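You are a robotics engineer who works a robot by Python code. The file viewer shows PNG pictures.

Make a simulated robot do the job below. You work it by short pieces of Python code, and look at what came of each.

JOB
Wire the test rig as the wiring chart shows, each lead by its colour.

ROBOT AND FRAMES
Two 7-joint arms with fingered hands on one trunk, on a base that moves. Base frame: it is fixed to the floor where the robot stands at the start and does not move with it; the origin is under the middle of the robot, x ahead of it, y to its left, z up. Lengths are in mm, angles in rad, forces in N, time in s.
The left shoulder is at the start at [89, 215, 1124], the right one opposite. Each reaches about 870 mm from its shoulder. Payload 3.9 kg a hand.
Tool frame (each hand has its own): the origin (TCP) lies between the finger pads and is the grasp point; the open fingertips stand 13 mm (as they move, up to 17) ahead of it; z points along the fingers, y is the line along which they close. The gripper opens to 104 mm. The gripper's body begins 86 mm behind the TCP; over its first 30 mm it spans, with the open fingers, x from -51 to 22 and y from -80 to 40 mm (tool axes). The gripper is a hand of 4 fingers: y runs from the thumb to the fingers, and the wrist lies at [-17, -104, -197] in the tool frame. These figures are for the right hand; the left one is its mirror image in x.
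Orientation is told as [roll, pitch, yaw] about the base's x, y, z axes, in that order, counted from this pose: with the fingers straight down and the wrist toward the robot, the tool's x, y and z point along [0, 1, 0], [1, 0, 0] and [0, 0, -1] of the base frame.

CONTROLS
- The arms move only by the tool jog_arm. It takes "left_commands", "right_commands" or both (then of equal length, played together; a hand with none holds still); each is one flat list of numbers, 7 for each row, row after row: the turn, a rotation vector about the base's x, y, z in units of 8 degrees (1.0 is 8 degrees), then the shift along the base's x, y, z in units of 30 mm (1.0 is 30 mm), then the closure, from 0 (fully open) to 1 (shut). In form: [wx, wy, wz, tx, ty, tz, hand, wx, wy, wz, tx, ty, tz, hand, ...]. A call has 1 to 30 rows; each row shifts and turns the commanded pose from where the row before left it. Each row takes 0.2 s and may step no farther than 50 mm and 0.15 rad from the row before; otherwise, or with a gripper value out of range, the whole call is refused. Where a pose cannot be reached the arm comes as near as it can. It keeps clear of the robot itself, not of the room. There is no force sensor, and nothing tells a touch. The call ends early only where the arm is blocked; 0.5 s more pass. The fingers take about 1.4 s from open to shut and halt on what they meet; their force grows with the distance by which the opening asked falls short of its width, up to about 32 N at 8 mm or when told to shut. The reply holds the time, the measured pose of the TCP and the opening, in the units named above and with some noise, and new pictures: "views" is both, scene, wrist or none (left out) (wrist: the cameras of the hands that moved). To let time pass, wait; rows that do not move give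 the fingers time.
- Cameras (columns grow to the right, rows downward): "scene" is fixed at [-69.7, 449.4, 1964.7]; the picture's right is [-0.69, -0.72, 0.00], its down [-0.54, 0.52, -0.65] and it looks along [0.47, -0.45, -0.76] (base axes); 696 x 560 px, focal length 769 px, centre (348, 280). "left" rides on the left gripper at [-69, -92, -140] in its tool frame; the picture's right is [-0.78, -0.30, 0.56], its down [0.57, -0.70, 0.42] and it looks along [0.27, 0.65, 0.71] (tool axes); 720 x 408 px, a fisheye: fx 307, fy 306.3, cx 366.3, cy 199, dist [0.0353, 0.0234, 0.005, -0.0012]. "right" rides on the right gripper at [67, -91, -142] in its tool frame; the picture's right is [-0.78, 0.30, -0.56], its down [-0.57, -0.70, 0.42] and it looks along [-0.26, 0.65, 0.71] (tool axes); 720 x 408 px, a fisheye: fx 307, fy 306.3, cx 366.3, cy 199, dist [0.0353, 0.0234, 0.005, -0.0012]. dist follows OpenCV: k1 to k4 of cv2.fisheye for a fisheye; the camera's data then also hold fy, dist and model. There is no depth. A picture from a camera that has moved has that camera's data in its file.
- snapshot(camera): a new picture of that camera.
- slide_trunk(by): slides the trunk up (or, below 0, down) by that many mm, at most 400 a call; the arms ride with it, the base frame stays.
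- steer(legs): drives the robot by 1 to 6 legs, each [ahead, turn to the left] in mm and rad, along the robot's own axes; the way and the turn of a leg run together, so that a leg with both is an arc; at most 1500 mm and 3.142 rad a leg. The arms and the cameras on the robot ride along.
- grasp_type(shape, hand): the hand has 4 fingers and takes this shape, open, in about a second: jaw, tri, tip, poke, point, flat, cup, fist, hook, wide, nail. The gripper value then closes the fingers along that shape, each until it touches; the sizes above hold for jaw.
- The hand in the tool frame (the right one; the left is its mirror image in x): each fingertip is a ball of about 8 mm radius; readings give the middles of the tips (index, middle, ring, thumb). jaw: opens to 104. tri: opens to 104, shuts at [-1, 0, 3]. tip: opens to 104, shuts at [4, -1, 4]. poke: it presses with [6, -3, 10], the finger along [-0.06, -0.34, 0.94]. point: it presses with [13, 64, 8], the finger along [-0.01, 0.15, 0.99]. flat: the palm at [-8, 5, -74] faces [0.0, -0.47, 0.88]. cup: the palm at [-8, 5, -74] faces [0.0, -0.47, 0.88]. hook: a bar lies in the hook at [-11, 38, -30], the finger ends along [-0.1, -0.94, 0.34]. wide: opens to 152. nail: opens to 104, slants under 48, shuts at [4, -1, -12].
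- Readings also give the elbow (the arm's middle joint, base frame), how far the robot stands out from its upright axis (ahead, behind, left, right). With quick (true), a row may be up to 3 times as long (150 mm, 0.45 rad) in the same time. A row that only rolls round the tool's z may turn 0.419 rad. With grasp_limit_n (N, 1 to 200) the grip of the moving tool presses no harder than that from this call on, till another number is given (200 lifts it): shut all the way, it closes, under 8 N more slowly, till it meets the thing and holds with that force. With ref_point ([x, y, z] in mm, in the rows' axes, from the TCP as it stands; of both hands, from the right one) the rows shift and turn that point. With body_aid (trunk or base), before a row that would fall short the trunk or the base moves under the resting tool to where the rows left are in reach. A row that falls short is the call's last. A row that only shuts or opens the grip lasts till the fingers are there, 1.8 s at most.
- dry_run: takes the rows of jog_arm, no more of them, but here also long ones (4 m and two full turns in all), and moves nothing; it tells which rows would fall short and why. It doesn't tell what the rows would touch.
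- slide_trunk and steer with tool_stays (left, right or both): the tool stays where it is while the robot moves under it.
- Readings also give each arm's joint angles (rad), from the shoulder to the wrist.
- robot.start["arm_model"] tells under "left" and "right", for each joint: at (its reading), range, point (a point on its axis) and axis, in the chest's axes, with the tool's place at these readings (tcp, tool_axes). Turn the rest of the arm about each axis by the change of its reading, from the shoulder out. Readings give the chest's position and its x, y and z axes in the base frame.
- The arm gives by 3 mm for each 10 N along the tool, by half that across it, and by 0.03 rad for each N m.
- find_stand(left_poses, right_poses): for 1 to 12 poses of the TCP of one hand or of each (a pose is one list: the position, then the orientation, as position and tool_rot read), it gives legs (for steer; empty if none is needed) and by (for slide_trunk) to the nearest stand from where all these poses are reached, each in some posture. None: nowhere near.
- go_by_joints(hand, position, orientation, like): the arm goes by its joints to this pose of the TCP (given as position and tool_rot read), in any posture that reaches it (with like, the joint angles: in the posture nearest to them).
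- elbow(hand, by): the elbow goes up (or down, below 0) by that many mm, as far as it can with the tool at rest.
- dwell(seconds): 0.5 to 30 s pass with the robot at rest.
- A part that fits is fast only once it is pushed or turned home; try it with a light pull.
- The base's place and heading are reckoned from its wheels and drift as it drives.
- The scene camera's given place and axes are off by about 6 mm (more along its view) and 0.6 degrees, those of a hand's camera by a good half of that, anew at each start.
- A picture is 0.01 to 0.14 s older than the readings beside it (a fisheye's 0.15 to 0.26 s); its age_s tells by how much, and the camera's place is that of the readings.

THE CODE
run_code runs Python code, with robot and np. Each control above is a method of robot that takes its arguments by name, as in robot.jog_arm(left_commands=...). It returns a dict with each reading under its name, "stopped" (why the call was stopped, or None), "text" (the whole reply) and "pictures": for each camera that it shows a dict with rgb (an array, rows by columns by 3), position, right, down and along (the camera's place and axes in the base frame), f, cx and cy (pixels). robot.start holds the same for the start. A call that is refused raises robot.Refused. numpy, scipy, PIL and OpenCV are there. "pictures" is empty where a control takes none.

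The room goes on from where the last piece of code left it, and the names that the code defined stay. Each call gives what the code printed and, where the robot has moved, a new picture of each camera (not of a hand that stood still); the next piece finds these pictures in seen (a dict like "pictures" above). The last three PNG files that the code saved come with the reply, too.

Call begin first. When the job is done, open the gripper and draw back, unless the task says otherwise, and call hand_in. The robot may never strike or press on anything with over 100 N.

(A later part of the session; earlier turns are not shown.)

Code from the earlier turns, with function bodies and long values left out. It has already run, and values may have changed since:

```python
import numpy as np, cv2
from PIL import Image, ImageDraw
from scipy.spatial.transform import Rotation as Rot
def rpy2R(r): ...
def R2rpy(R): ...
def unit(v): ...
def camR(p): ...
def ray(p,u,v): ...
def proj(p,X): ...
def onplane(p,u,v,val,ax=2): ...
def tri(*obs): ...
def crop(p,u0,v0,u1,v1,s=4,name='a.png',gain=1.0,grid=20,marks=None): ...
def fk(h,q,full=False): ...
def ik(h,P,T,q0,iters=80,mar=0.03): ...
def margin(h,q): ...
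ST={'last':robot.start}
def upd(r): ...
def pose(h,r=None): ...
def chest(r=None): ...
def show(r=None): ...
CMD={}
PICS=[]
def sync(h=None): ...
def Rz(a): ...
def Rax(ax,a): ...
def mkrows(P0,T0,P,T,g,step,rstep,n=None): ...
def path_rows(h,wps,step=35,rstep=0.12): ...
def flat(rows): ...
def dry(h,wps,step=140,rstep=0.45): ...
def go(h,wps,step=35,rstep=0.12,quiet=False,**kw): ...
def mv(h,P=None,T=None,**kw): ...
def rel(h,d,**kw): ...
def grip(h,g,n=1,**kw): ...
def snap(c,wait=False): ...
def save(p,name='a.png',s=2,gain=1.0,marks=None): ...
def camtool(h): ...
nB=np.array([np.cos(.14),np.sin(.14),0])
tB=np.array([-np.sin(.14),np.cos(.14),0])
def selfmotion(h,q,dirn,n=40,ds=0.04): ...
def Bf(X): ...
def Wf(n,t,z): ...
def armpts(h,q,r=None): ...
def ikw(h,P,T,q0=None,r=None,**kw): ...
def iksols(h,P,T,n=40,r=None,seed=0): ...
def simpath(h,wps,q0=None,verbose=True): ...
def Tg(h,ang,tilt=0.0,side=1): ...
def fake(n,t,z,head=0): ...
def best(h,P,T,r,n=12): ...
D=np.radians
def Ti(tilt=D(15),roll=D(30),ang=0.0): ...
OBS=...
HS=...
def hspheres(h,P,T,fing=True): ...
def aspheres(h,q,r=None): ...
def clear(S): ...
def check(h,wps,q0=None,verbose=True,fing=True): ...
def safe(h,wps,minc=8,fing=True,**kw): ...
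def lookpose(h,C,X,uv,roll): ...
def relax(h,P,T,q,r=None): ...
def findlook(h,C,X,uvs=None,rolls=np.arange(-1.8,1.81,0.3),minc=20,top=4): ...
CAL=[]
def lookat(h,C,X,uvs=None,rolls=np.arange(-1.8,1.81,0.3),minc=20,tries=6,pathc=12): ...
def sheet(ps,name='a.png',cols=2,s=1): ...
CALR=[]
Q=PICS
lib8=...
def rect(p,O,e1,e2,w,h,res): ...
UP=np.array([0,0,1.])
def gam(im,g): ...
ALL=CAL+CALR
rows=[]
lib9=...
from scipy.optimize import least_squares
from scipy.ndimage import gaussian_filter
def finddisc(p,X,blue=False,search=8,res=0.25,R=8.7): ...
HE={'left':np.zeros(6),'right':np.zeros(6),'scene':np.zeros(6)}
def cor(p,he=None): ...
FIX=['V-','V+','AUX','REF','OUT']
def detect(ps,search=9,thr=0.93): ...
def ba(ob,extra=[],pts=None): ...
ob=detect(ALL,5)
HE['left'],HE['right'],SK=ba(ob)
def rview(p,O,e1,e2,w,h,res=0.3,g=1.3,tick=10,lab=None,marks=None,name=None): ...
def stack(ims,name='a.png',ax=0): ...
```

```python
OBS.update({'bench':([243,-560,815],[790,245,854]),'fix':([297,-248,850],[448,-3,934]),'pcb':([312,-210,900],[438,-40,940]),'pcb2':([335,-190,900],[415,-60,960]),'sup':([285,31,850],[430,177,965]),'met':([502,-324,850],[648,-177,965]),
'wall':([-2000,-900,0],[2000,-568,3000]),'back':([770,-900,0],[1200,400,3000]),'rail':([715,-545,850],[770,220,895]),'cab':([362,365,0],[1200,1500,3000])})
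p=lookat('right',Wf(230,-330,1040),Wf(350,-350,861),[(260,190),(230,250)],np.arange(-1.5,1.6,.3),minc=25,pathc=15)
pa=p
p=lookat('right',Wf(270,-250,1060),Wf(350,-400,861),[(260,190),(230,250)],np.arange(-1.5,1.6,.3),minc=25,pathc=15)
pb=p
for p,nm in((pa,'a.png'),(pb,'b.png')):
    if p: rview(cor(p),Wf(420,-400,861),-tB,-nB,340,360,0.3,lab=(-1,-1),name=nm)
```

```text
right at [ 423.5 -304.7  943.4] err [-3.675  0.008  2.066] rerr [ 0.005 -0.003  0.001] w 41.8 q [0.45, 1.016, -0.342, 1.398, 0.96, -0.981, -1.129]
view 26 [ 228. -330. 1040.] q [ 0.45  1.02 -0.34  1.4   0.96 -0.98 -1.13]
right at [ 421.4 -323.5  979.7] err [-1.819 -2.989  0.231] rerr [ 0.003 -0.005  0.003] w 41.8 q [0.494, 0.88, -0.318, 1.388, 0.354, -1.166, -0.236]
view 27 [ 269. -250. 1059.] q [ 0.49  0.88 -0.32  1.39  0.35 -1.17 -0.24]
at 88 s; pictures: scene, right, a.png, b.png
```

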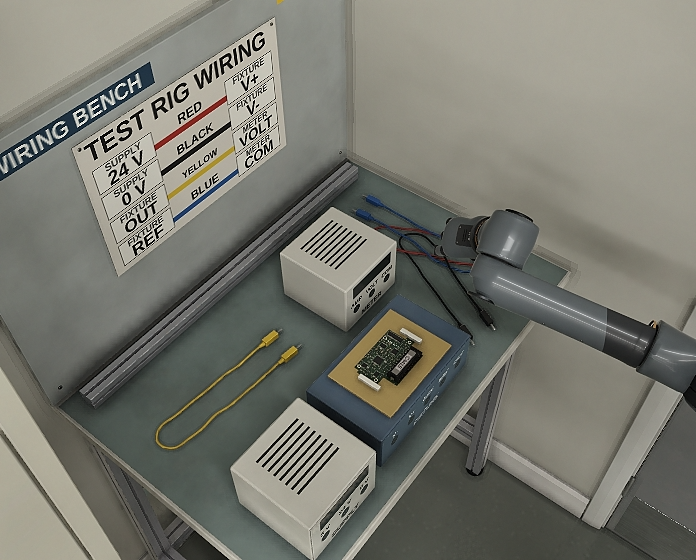

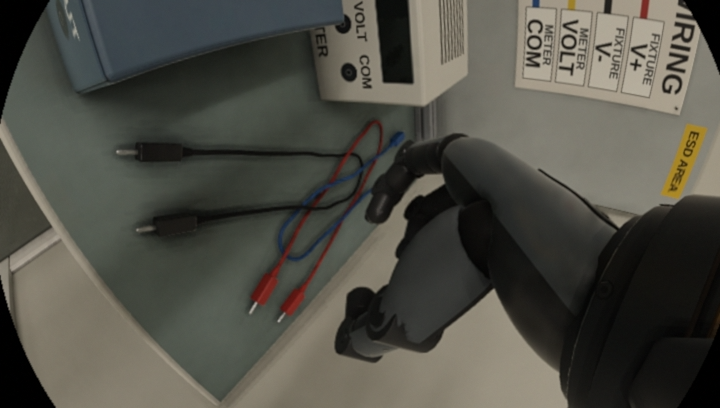

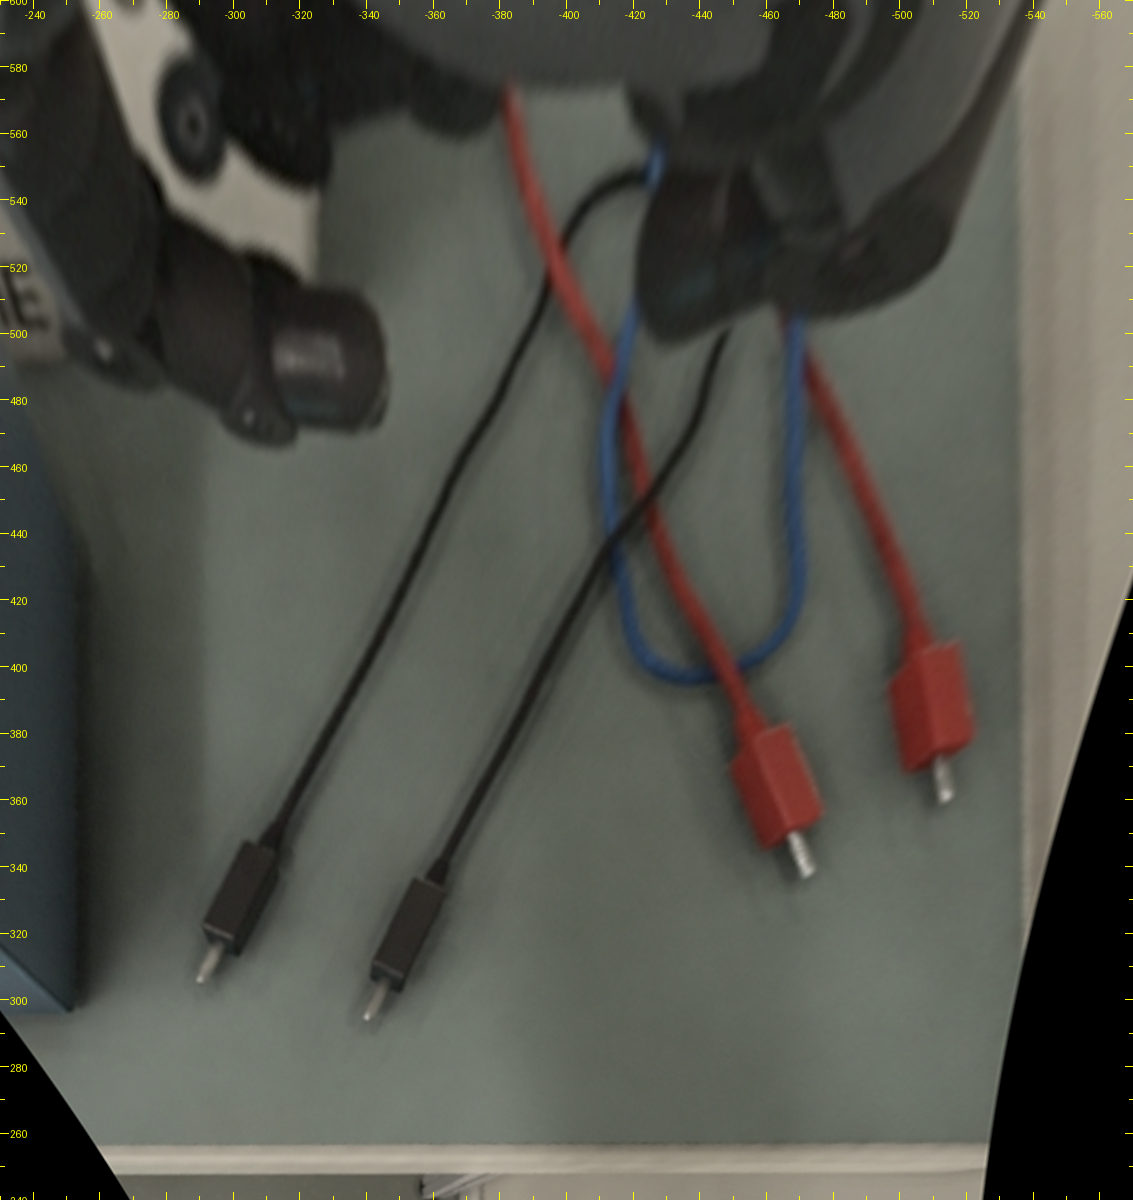

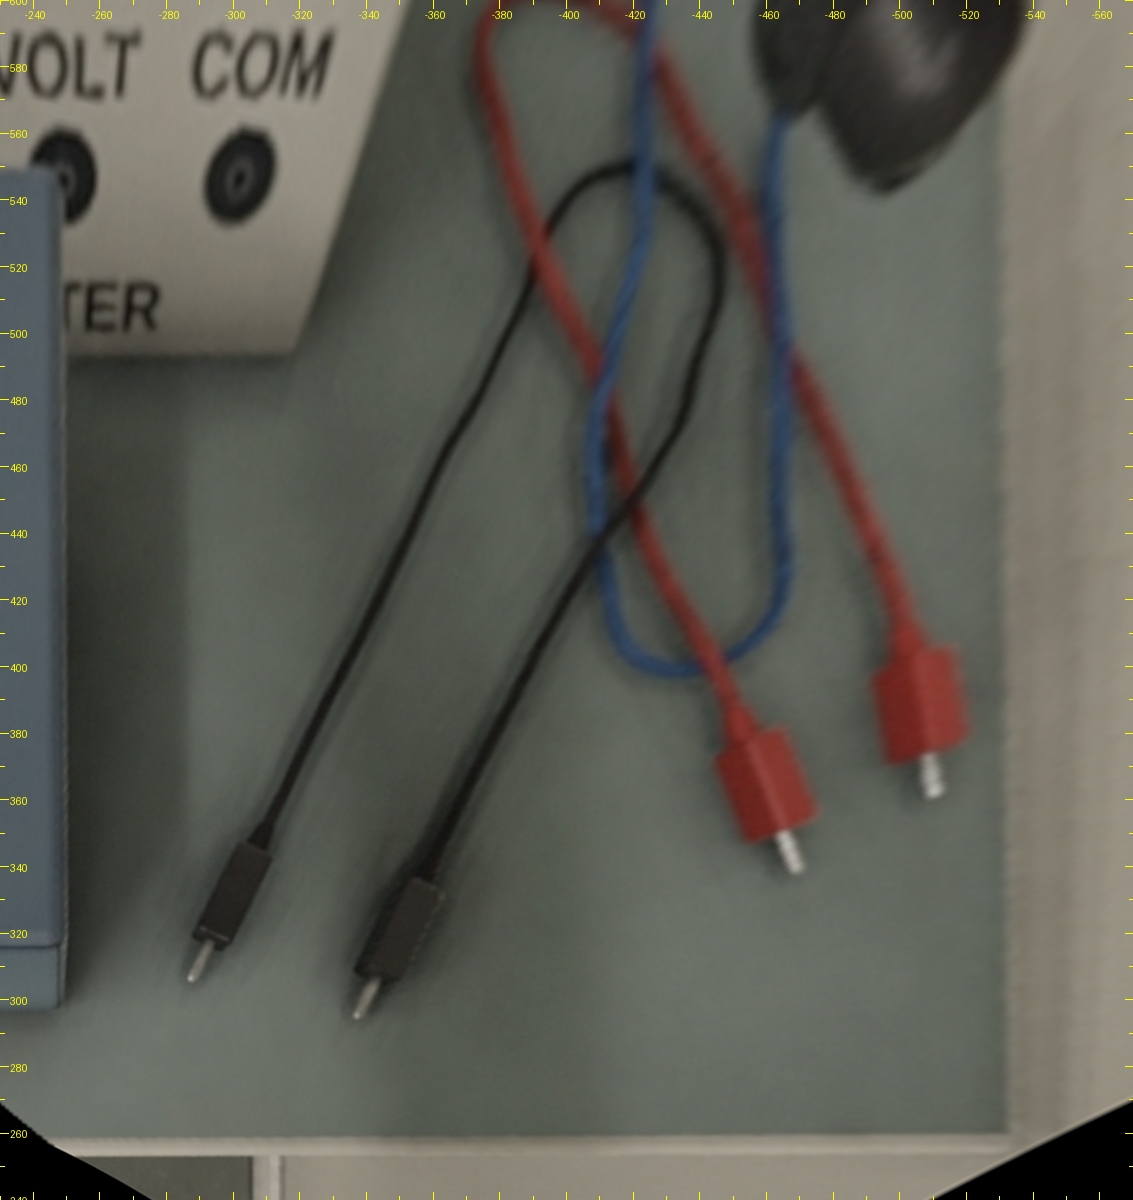

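```python
for pid,uvs in ((4,[(446,378),(440,345),(432,310)]),(13,[(480,400),(472,350)])):
    print([Bf(onplane(cor(Q[pid]),*uv,0)).round() for uv in uvs])
grip('right',0.89)
w=[(Wf(330,-200,1040),Tg('right',D(60),D(15))),(Wf(240,-120,1000),Ti(D(15),D(20),D(20))),(Wf(210,-60,930),Ti(D(15),D(20)))]
safe('right',w); show()
```

```text
[array([  37., -584.,    0.]), array([ 173., -586.,    0.]), array([ 323., -580.,    0.])]
[array([ 422., -585.,    0.]), array([ 636., -579.,    0.])]
right grip 0.89 w 12.2 tips [[8.0, 12.2, -12.1], [-11.1, -4.1, -46.0], [-30.2, -6.8, -53.8], [0.8, -13.6, -13.2]]
chk [ 330. -200. 1040.] hand (81.5, 'fix', 13) arm (173.4, 'pcb2', 14) other 370 e 0.001 q [ 0.37  0.49  0.08  1.89  0.32 -1.58  0.74]
chk [ 240. -120. 1000.] hand (71.8, 'pcb2', 13) arm (217.6, 'sup', 11) other 278 e 0.000 q [ 0.38 -0.17  0.17  2.   -0.43 -1.97  1.07]
chk [210. -60. 930.] hand (66.9, 'fix', 13) arm (180.4, 'sup', 14) other 220 e 0.000 q [ 0.11 -0.37 -0.05  1.97 -0.71 -1.82  1.51]
right at [213.7 -32.3 931.5] err [-2.618 -2.191  1.5  ] rerr [-0.007 -0.    -0.003] w 10.9 q [0.215, 0.606, -0.518, 2.169, 0.278, -2.012, 2.377]
left [212.1, 288.6, 1020.5] [-0.14, -0.67, -0.668] w 0.0 fist q [1.51, 1.44, -1.934, 1.923, -2.058, -0.387, -2.562] elb [-127.4, 612.9, 1321.1]
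right [213.7, -32.3, 931.5] [0.261, 0.342, -1.434] w 10.9 nail q [0.215, 0.606, -0.518, 2.169, 0.278, -2.012, 2.377] elb [-96.2, -229.7, 1012.3]
t 94.6 base [-297.9, 120.6, 0.136] chest [-301.6, 121.3, 1246.4]
at 95 s; pictures: scene, right
```

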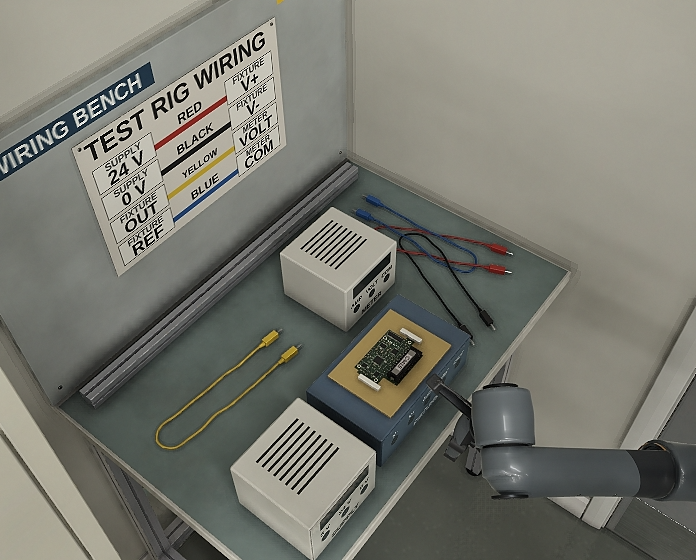

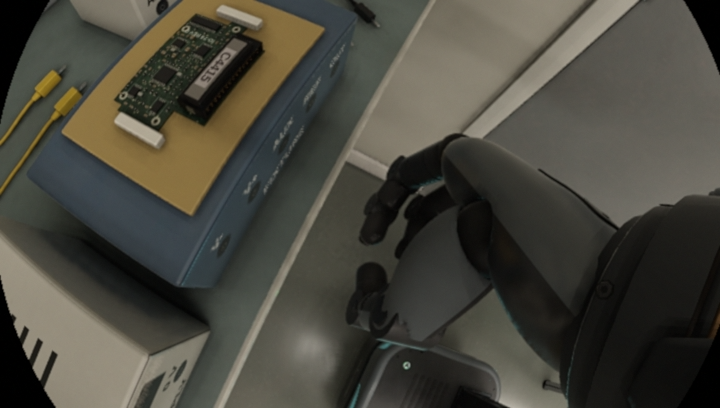

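```python
OBS['wall']=([-2000,-900,0],[2000,-575,3000])
r_=upd(robot.elbow(hand='right',by=120)); sync('right'); show()
Pr,Tr=pose('right')
p=lookat('left',Wf(170,150,940),Pr,[(450,110),(480,170),(520,250)],np.arange(-2.4,2.5,.3),minc=20,pathc=12)
if p:
    u,v=proj(cor(p),Pr); print(u,v); crop(p,int(u)-130,max(0,int(v)-130),int(u)+130,int(v)+130,4,'a.png',1.4)
```

```text
left [212.0, 288.4, 1020.6] [-0.138, -0.67, -0.668] w 0.0 fist q [1.508, 1.44, -1.934, 1.923, -2.058, -0.389, -2.562] elb [-127.4, 612.9, 1321.1]
right [213.9, -32.6, 931.1] [0.258, 0.348, -1.436] w 10.9 nail q [0.52, 1.1, -0.869, 2.26, 0.749, -1.758, 2.796] elb [-37.8, -307.8, 1136.3]
t 96.0 base [-297.9, 120.6, 0.136] chest [-301.7, 120.8, 1246.5]
view 28 [171. 152. 941.] q [ 1.14  0.46 -1.98  1.32 -1.73 -0.48 -0.7 ]
528.4281903074138 250.50790429912345
at 101 s; pictures: scene, left, a.png
```

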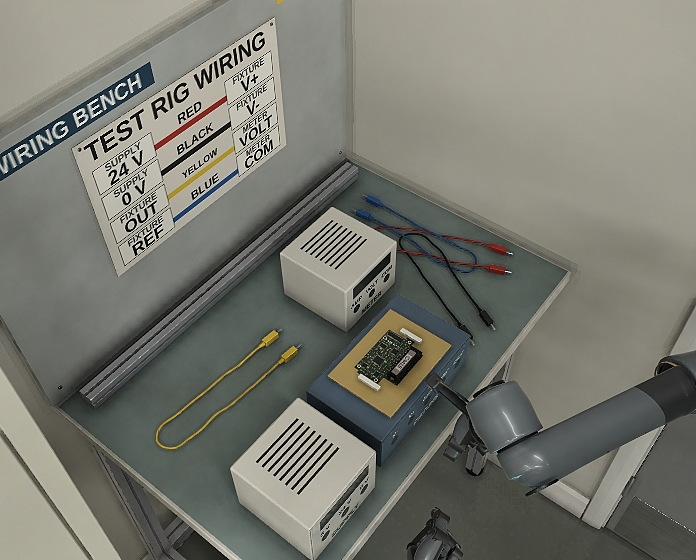

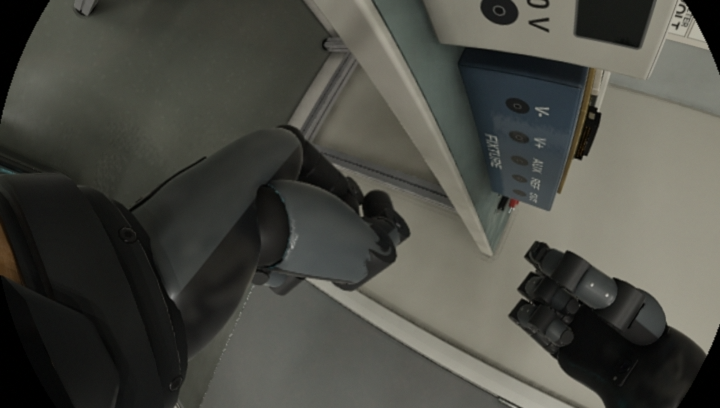

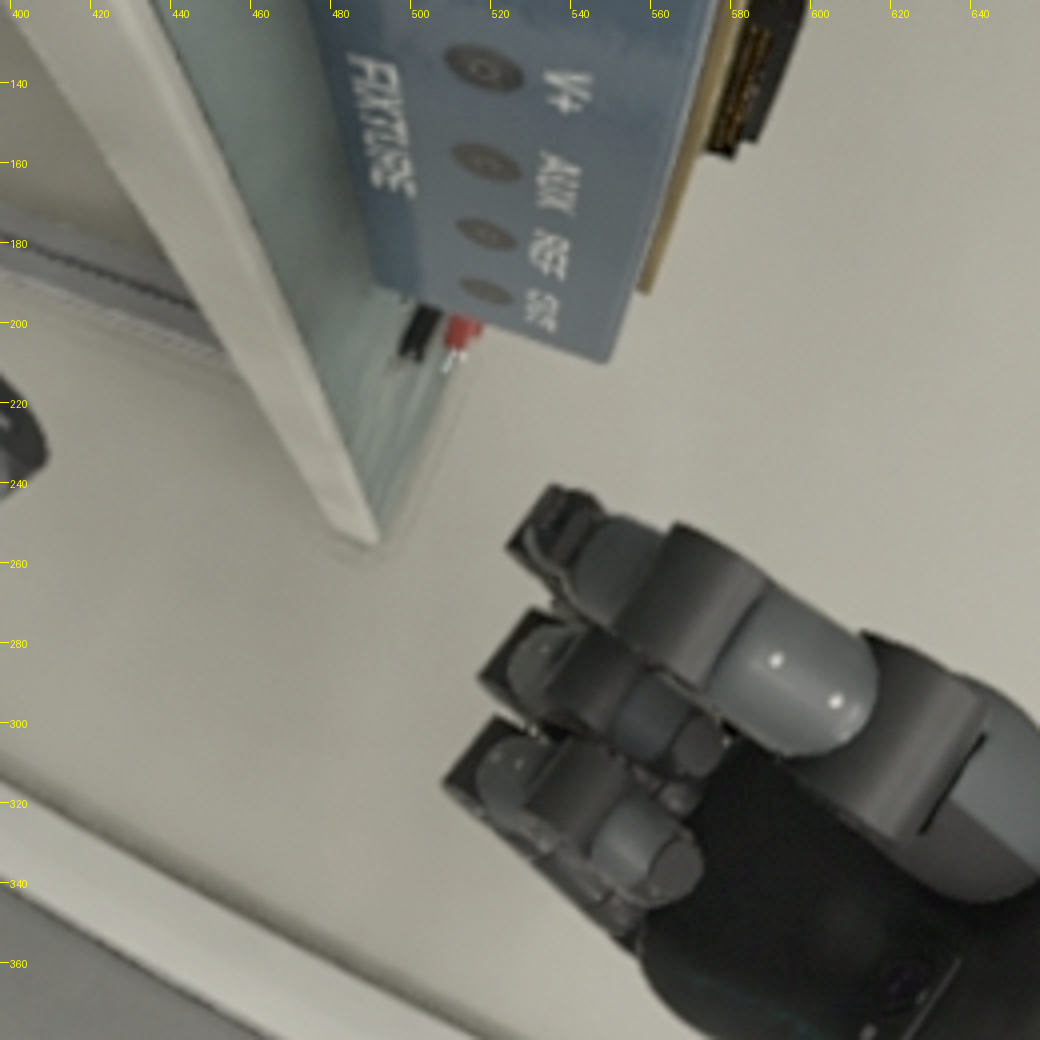

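```python
def tview(p,h,O,i1,i2,w,hh,res=0.15,g=1.6,name=None,marks=None):
    """view rectified on a plane of the tool frame of hand h; i1,i2 = tool-axis vectors for right and down"""
    P,T=p[h+'_pose']; q=dict(cor(p)); q['position']=T.T@(q['position']-P)
    for k in('right','down','along'): q[k]=T.T@q[k]
    return rview(q,np.array(O,float),np.array(i1,float),np.array(i2,float),w,hh,res,g,tick=5,lab=(np.sum(i1),np.sum(i2)),name=name,marks=marks)
a=tview(p,'right',[-10,0,-40],[1,0,0],[0,0,1],110,110,0.18); b=tview(p,'right',[-10,35,-40],[1,0,0],[0,0,1],110,110,0.18)
stack([a,b],'a.png',1)
if safe('right',[(Wf(220,-60,960),Tg('right',D(80),D(0)))]):
    p=snap('left',True); tview(p,'right',[5,0,-45],[0,1,0],[0,0,1],150,130,0.15,name='b.png')
```

```text
chk [220. -60. 960.] hand (60.2, 'fix', 11) arm (173.7, 'wall', 4) other 101 e 0.001 q [ 0.67  1.4  -1.11  2.35  0.5  -1.19  1.53]
right at [226.3 -28.  958.5] err [ 0.08   0.713 -1.5  ] rerr [-0.001 -0.003  0.005] w 10.9 q [0.679, 1.401, -1.117, 2.351, 0.499, -1.194, 1.527]
at 105 s; pictures: scene, right, a.png, b.png
```

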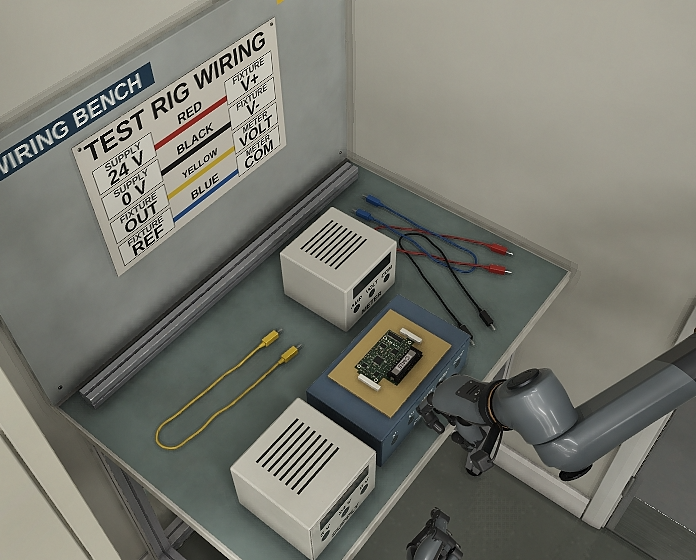

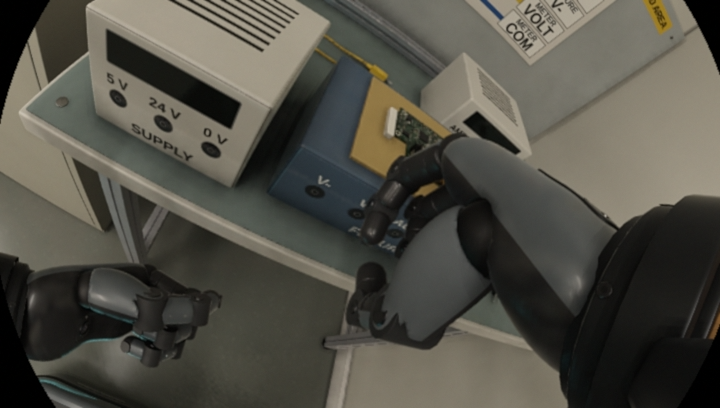

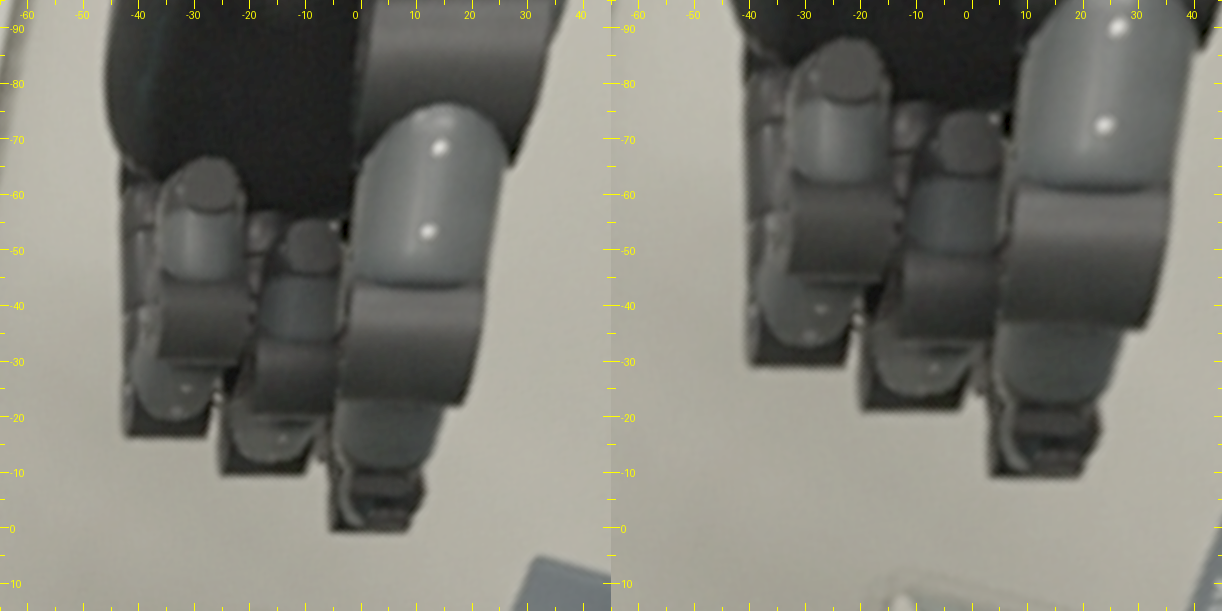

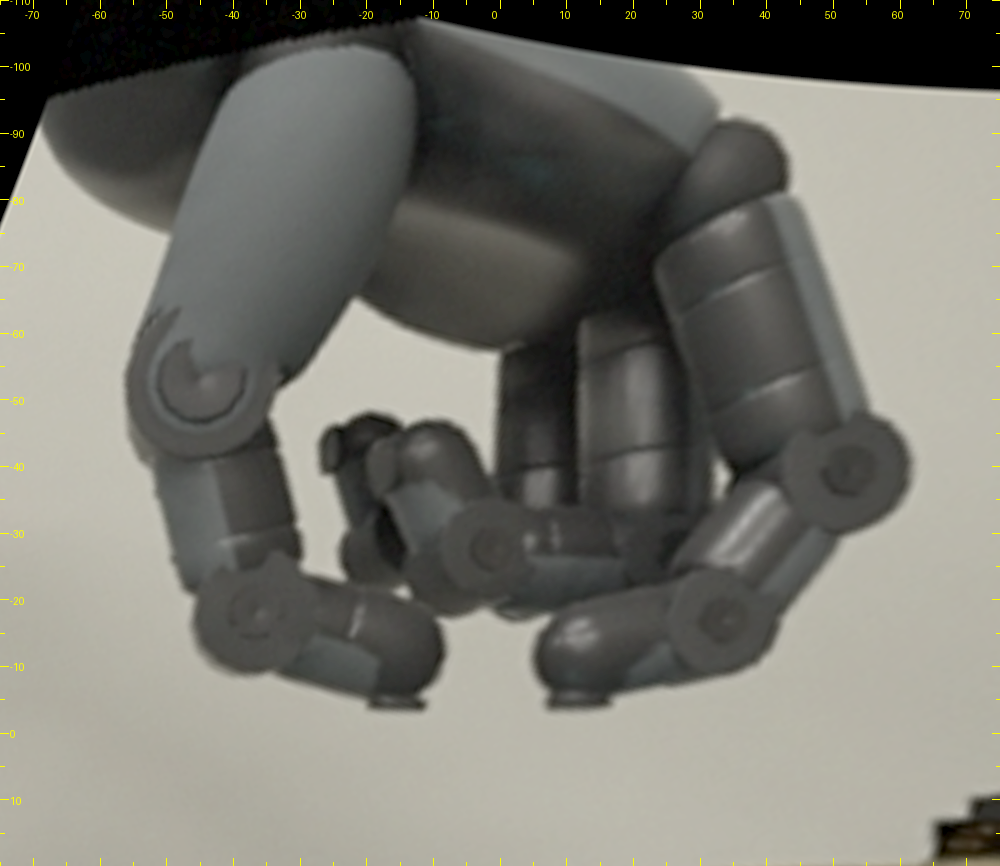

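```python
ims=[]
for sh in ('tri','tip'):
    upd(robot.grasp_type(shape=sh,hand='right')); grip('right',0.89)
    p=snap('left',True); ims.append(tview(p,'right',[5,0,-35],[0,1,0],[0,0,1],130,120,0.2))
stack(ims,'a.png',1)
crop(snap('right'),290,160,490,360,4,'b.png',1.5)
```

```text
right grip 0.89 w 13.0 tips [[8.3, 12.6, 2.8], [-10.5, 13.4, 2.8], [-30.2, -6.8, -53.8], [0.1, -12.5, 2.7]]
right grip 0.89 w 8.9 tips [[8.0, 9.6, 4.7], [-10.7, -3.1, -46.1], [-30.2, -6.8, -53.8], [0.5, -12.0, 2.6]]
at 112 s; pictures: scene, a.png, b.png
```

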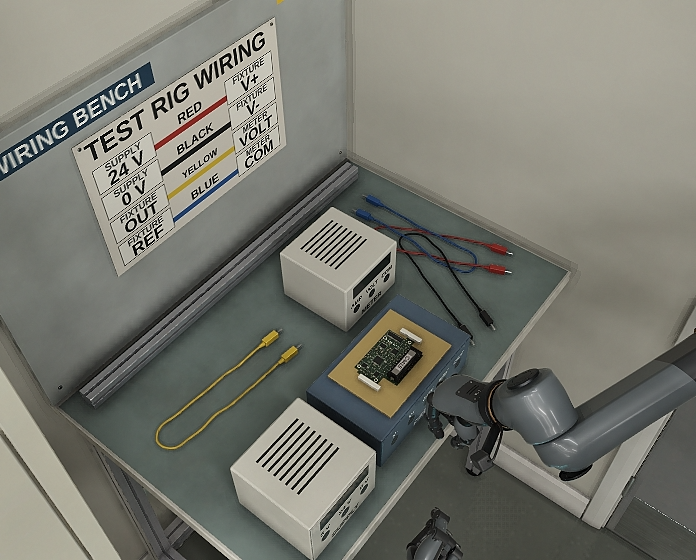

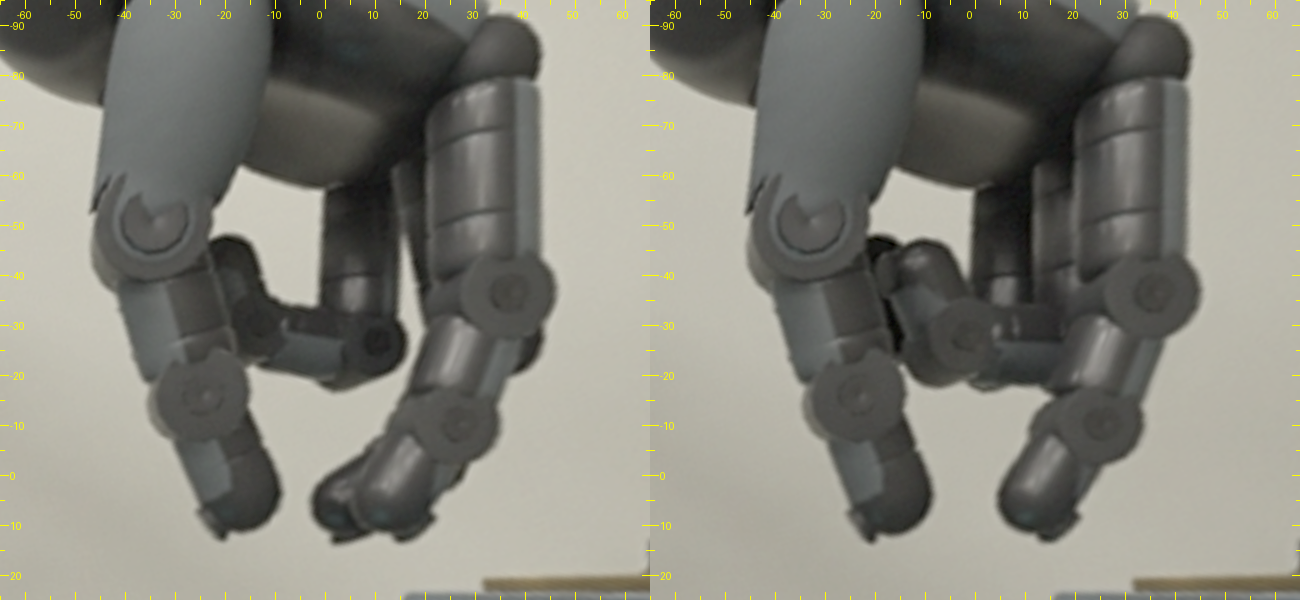

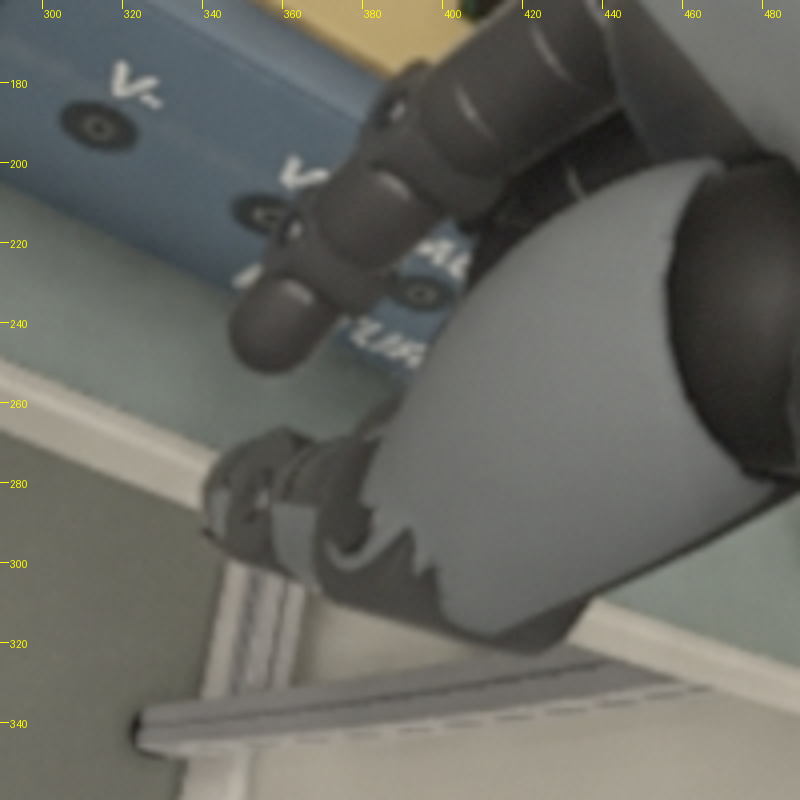

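```python
lib10=r'''
PO=np.array([4.2,-0.4,3.6])            # pinch centre in the tool frame (right hand, tip shape)
yv=unit([7.5,25.5,1.8]); zv=unit(np.array([0,0,1.])-yv*yv[2]); PF=np.array([np.cross(yv,zv),yv,zv]).T
def Gp(C,ang,tilt=np.radians(15),roll=0.0,side=1):
    """tool pose that puts the pinch centre at C on a plug that points at bench angle ang"""
    a=np.cos(ang)*nB+np.sin(ang)*tB
    T=Rax(a,roll)@Tg('right',ang,tilt,side)@PF.T
    return np.array(C)-T@PO,T
def pinch(P,T): return P+T@PO
def bestq(h,P,T,r,q0s):
    bst=None
    for q0 in q0s:
        q,e=ikw(h,P,T,q0,r,mar=0.05,iters=50)
        if e>3e-3: continue
        qs=[q]+selfmotion(h,q,1,25,0.1)+selfmotion(h,q,-1,25,0.1)
        for qq in qs:
            m=margin(h,qq)
            if bst is None or m>bst[0]: bst=(m,qq)
        break
    return bst
'''
open('lib10.py','w').write(lib10); exec(lib10)
q0s=[[0.2,0.6,-0.5,2.0,0.28,-1.7,2.3],[-0.1,0.1,-0.3,1.9,-0.6,-1.6,1.8],[0.8,0.9,-1.2,2.1,0.7,-1.6,2.7]]
for st in [(-282,162,1250),(-282,162,1350),(-200,162,1400),(-282,162,1430),(-282,260,1350)]:
  for roll in (10,35):
    o=[]
    for k in('24V','V-','OUT'):
        b=bestq('right',*Gp(SK[k]-25*nB,0,D(15),D(roll)),fake(*st),q0s)
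        o.append(k+(' none' if b is None else ' %.2f %s'%(b[0],b[1].round(1))))
    print(st,roll,' | '.join(o))
```

```text
(-282, 162, 1250) 10 24V none | V- 0.11 [ 0.3 -0.3 -0.1  1.5 -0.8 -1.9  2. ] | OUT 0.28 [ 0.5  1.1 -0.8  1.8  0.7 -1.7  2.7]
(-282, 162, 1250) 35 24V 0.07 [ 0.6  0.4 -0.7  1.8  0.6 -1.9  2.9] | V- 0.22 [ 0.5  0.7 -0.6  1.9  0.8 -1.8  2.8] | OUT 0.50 [ 0.4  1.2 -0.6  1.8  1.1 -1.5  2.5]
(-282, 162, 1350) 10 24V 0.16 [ 0.4 -0.2 -0.5  1.1 -0.4 -1.8  2.5] | V- 0.26 [ 0.3 -0.1 -0.2  1.3 -0.6 -1.7  2.2] | OUT 0.42 [ 0.3  0.   0.1  1.4 -0.5 -1.6  1.9]
(-282, 162, 1350) 35 24V 0.27 [ 0.4  0.2 -0.7  1.5  0.3 -1.7  2.7] | V- 0.37 [ 0.3  0.5 -0.6  1.7  0.6 -1.6  2.6] | OUT 0.61 [ 0.3  0.9 -0.6  1.6  0.9 -1.4  2.4]
(-200, 162, 1400) 10 24V 0.19 [ 0.1 -0.2 -0.7  1.3 -0.5 -1.8  2.6] | V- 0.30 [-0.  -0.1 -0.4  1.5 -0.6 -1.7  2.3] | OUT 0.48 [-0.   0.1 -0.1  1.6 -0.4 -1.5  2. ]
(-200, 162, 1400) 35 24V 0.34 [ 0.  -0.  -0.6  1.6 -0.1 -1.7  2.5] | V- 0.42 [ 0.   0.5 -0.6  1.8  0.4 -1.6  2.6] | OUT 0.64 [-0.   0.8 -0.4  1.7  0.7 -1.4  2.4]
(-282, 162, 1430) 10 24V 0.26 [ 0.5 -0.1 -0.7  0.9 -0.2 -1.7  2.7] | V- 0.40 [ 0.3  0.  -0.4  1.1 -0.3 -1.6  2.4] | OUT 0.58 [ 0.2  0.2 -0.1  1.2 -0.3 -1.4  2.2]
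(-282, 162, 1430) 35 24V 0.42 [ 0.3  0.  -0.6  1.3  0.1 -1.5  2.6] | V- 0.52 [ 0.3  0.3 -0.5  1.4  0.3 -1.5  2.4] | OUT 0.72 [ 0.3  0.7 -0.5  1.3  0.7 -1.3  2.3]
(-282, 260, 1350) 10 24V 0.22 [ 0.3 -0.1 -0.3  1.3 -0.5 -1.8  2.3] | V- 0.34 [ 0.2 -0.1 -0.   1.4 -0.6 -1.7  2. ] | OUT 0.54 [ 0.3  1.  -0.7  1.5  0.5 -1.5  2.5]
(-282, 260, 1350) 35 24V 0.32 [ 0.3  0.4 -0.6  1.7  0.5 -1.7  2.6] | V- 0.48 [ 0.3  0.8 -0.6  1.7  0.8 -1.5  2.5] | OUT 0.78 [ 0.4  1.1 -0.7  1.4  1.2 -1.2  2.2]
at 112 s; pictures: none, as the robot has not moved
```

```python
HS[:]=[(-17,-104,-197,72),(-17,-68,-148,50),(-13,-35,-115,38),(-30,5,-88,24),(2,5,-90,24),(-36,25,-72,14),(12,33,-80,13),(67,-91,-145,26),(45,-85,-148,22),(0,-28,-78,19),
 (-35,15,-27,10),(-14,25,-27,10),(-30,-6,-52,9),(-12,-2,-28,9),(-31,-8,-32,9),(0,-33,-51,13),(0,-24,-16,10),(11,36,-36,11),(9,26,-10,9.5)]
print(Bf(pose('left')[0]),R2rpy(pose('left')[1]))
safe('right',[(Wf(230,-120,1060),None),(Wf(330,-140,1080),Tg('right',D(80),0))])
Pl,Tl=pose('left')
safe('left',[(Pl+60*tB-20*nB+40*UP,None),(Wf(200,250,1080),rpy2R([0,-0.3,-0.5]))])
show()
```

```text
[159.228  -8.098 854.7  ] [-1.896  0.943 -0.179]
chk [ 230. -120. 1060.] hand (64.1, 'fix', 18) arm (163.2, 'wall', 4) other 128 e 0.000 q [ 0.79  1.73 -0.93  2.41  0.92 -1.08  1.34]
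chk [ 330. -140. 1080.] hand (103.1, 'pcb2', 19) arm (164.7, 'wall', 4) other 230 e 0.000 q [ 0.94  1.44 -0.95  2.02  1.01 -1.15  1.1 ]
right at [ 346.4  -91.5 1079.2] err [ 0.093  1.081 -0.8  ] rerr [-0.001  0.     0.003] w 9.4 q [0.937, 1.436, -0.948, 2.021, 1.0, -1.157, 1.103]
chk [139.  52. 895.] hand (46.2, 'bench', 6) arm (110.9, 'bench', 14) other 285 e 0.000 q [ 1.17  0.71 -1.99  1.61 -1.7  -0.49 -0.81]
chk [ 200.  250. 1080.] hand (53.8, 'bench', 6) arm (135.0, 'bench', 14) other 258 e 0.001 q [ 2.29  1.43 -2.31  2.29 -2.26  0.31 -1.93]
left at [ 164.9  279.5 1080.8] err [1.743 4.037 0.8  ] rerr [ 0.003 -0.002  0.006] w 0.0 q [2.316, 1.421, -2.34, 2.285, -2.285, 0.307, -1.894]
left [164.9, 279.5, 1080.8] [0.004, -0.3, -0.495] w 0.0 fist q [2.316, 1.421, -2.34, 2.285, -2.285, 0.307, -1.894] elb [-155.0, 572.6, 1439.4]
right [347.0, -91.2, 1078.5] [-0.001, -0.002, -0.032] w 9.4 tip q [0.937, 1.436, -0.948, 2.023, 0.998, -1.155, 1.105] elb [-31.7, -327.4, 1267.3]
t 118.7 base [-297.9, 120.6, 0.136] chest [-302.8, 122.1, 1251.9]
at 119 s; pictures: scene, right, left
```

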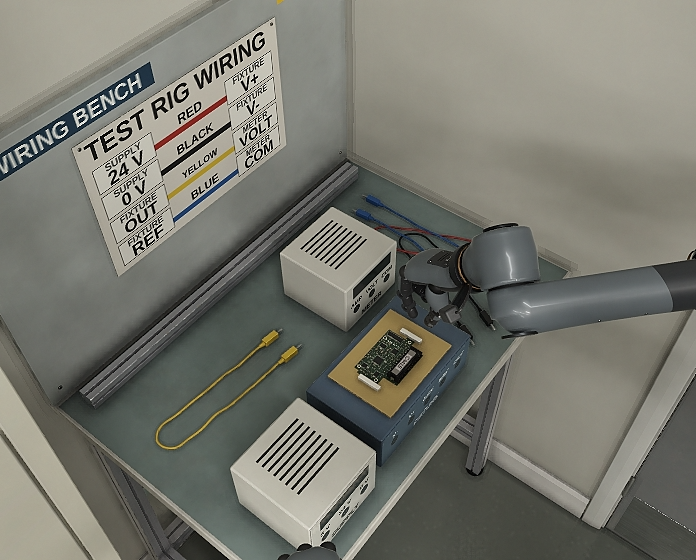

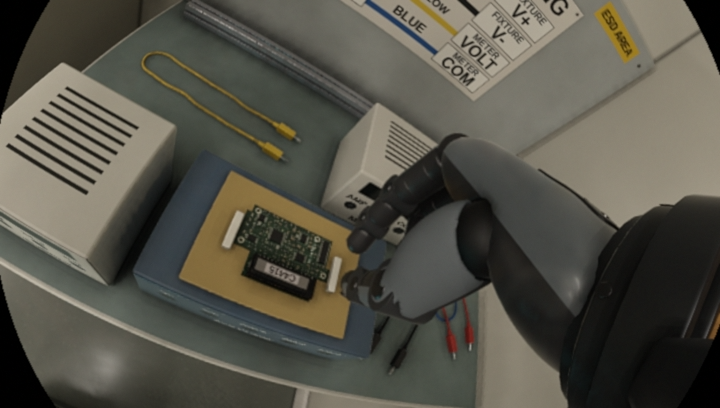

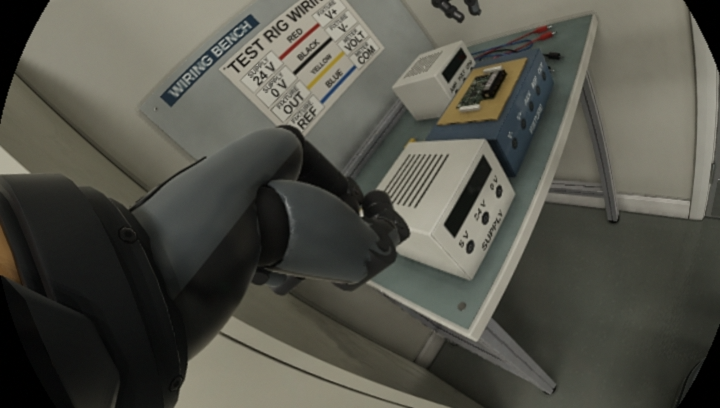

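```python
def drive(d,**kw):
    r_=upd(robot.steer(legs=[[d,0]],**kw)); upd(robot.dwell(seconds=0.5)); sync(); print('base',Bf(chest()[0]),ST['last']['robot x, y, heading'],'R',Bf(pose('right')[0]),'L',Bf(pose('left')[0]))
def trunk(d,**kw):
    r_=upd(robot.slide_trunk(by=d,**kw)); upd(robot.dwell(seconds=0.5)); sync(); print('base',Bf(chest()[0]),'R',Bf(pose('right')[0]),'L',Bf(pose('left')[0]))
def fine(h,P,T,n=2,step=20):
    for i in range(n):
        sync(h); e=np.linalg.norm(CMD[h][0]-P); er=np.linalg.norm(Rot.from_matrix(CMD[h][1]@T.T).as_rotvec())
        if e<0.4 and er<0.004: break
        if not go(h,[(P,T)],step=step,quiet=True): return False
    CMD[h]=(np.array(P,float),T); Pm,Tm=pose(h); print('fine err',Bf(Pm-P),Rot.from_matrix(Tm@T.T).as_rotvec()); return True
drive(180)
grip('right',0.72)
safe('right',[Gp(Wf(560,-75,960),D(-90),0,0,-1)])
p=snap('right',True)
rview(cor(p),Wf(575,-60,865.5),-tB,-nB,180,130,0.15,lab=(-1,-1),name='a.png',tick=5)
```

```text
base [ -98.197  160.978 1253.6  ] [-121.6, 144.6, 0.134] R [ 514.302 -138.523 1077.4  ] L [ 385.899  252.42  1080.6  ]
right grip 0.72 w 27.0 tips [[8.2, 22.9, 3.6], [-10.7, -3.1, -46.1], [-30.2, -6.8, -53.8], [0.1, -23.1, 3.0]]
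chk [559. -79. 964.] hand (55.3, 'met', 10) arm (141.4, 'pcb2', 13) other 198 e 0.000 q [ 0.88  1.09 -1.12  1.8   0.58 -1.14  1.4 ]
right at [563.6  -2.1 964.9] err [-0.932 -1.731  1.362] rerr [-0.    -0.    -0.003] w 27.1 q [0.878, 1.096, -1.117, 1.812, 0.579, -1.141, 1.4]
at 124 s; pictures: scene, right, left, a.png
```

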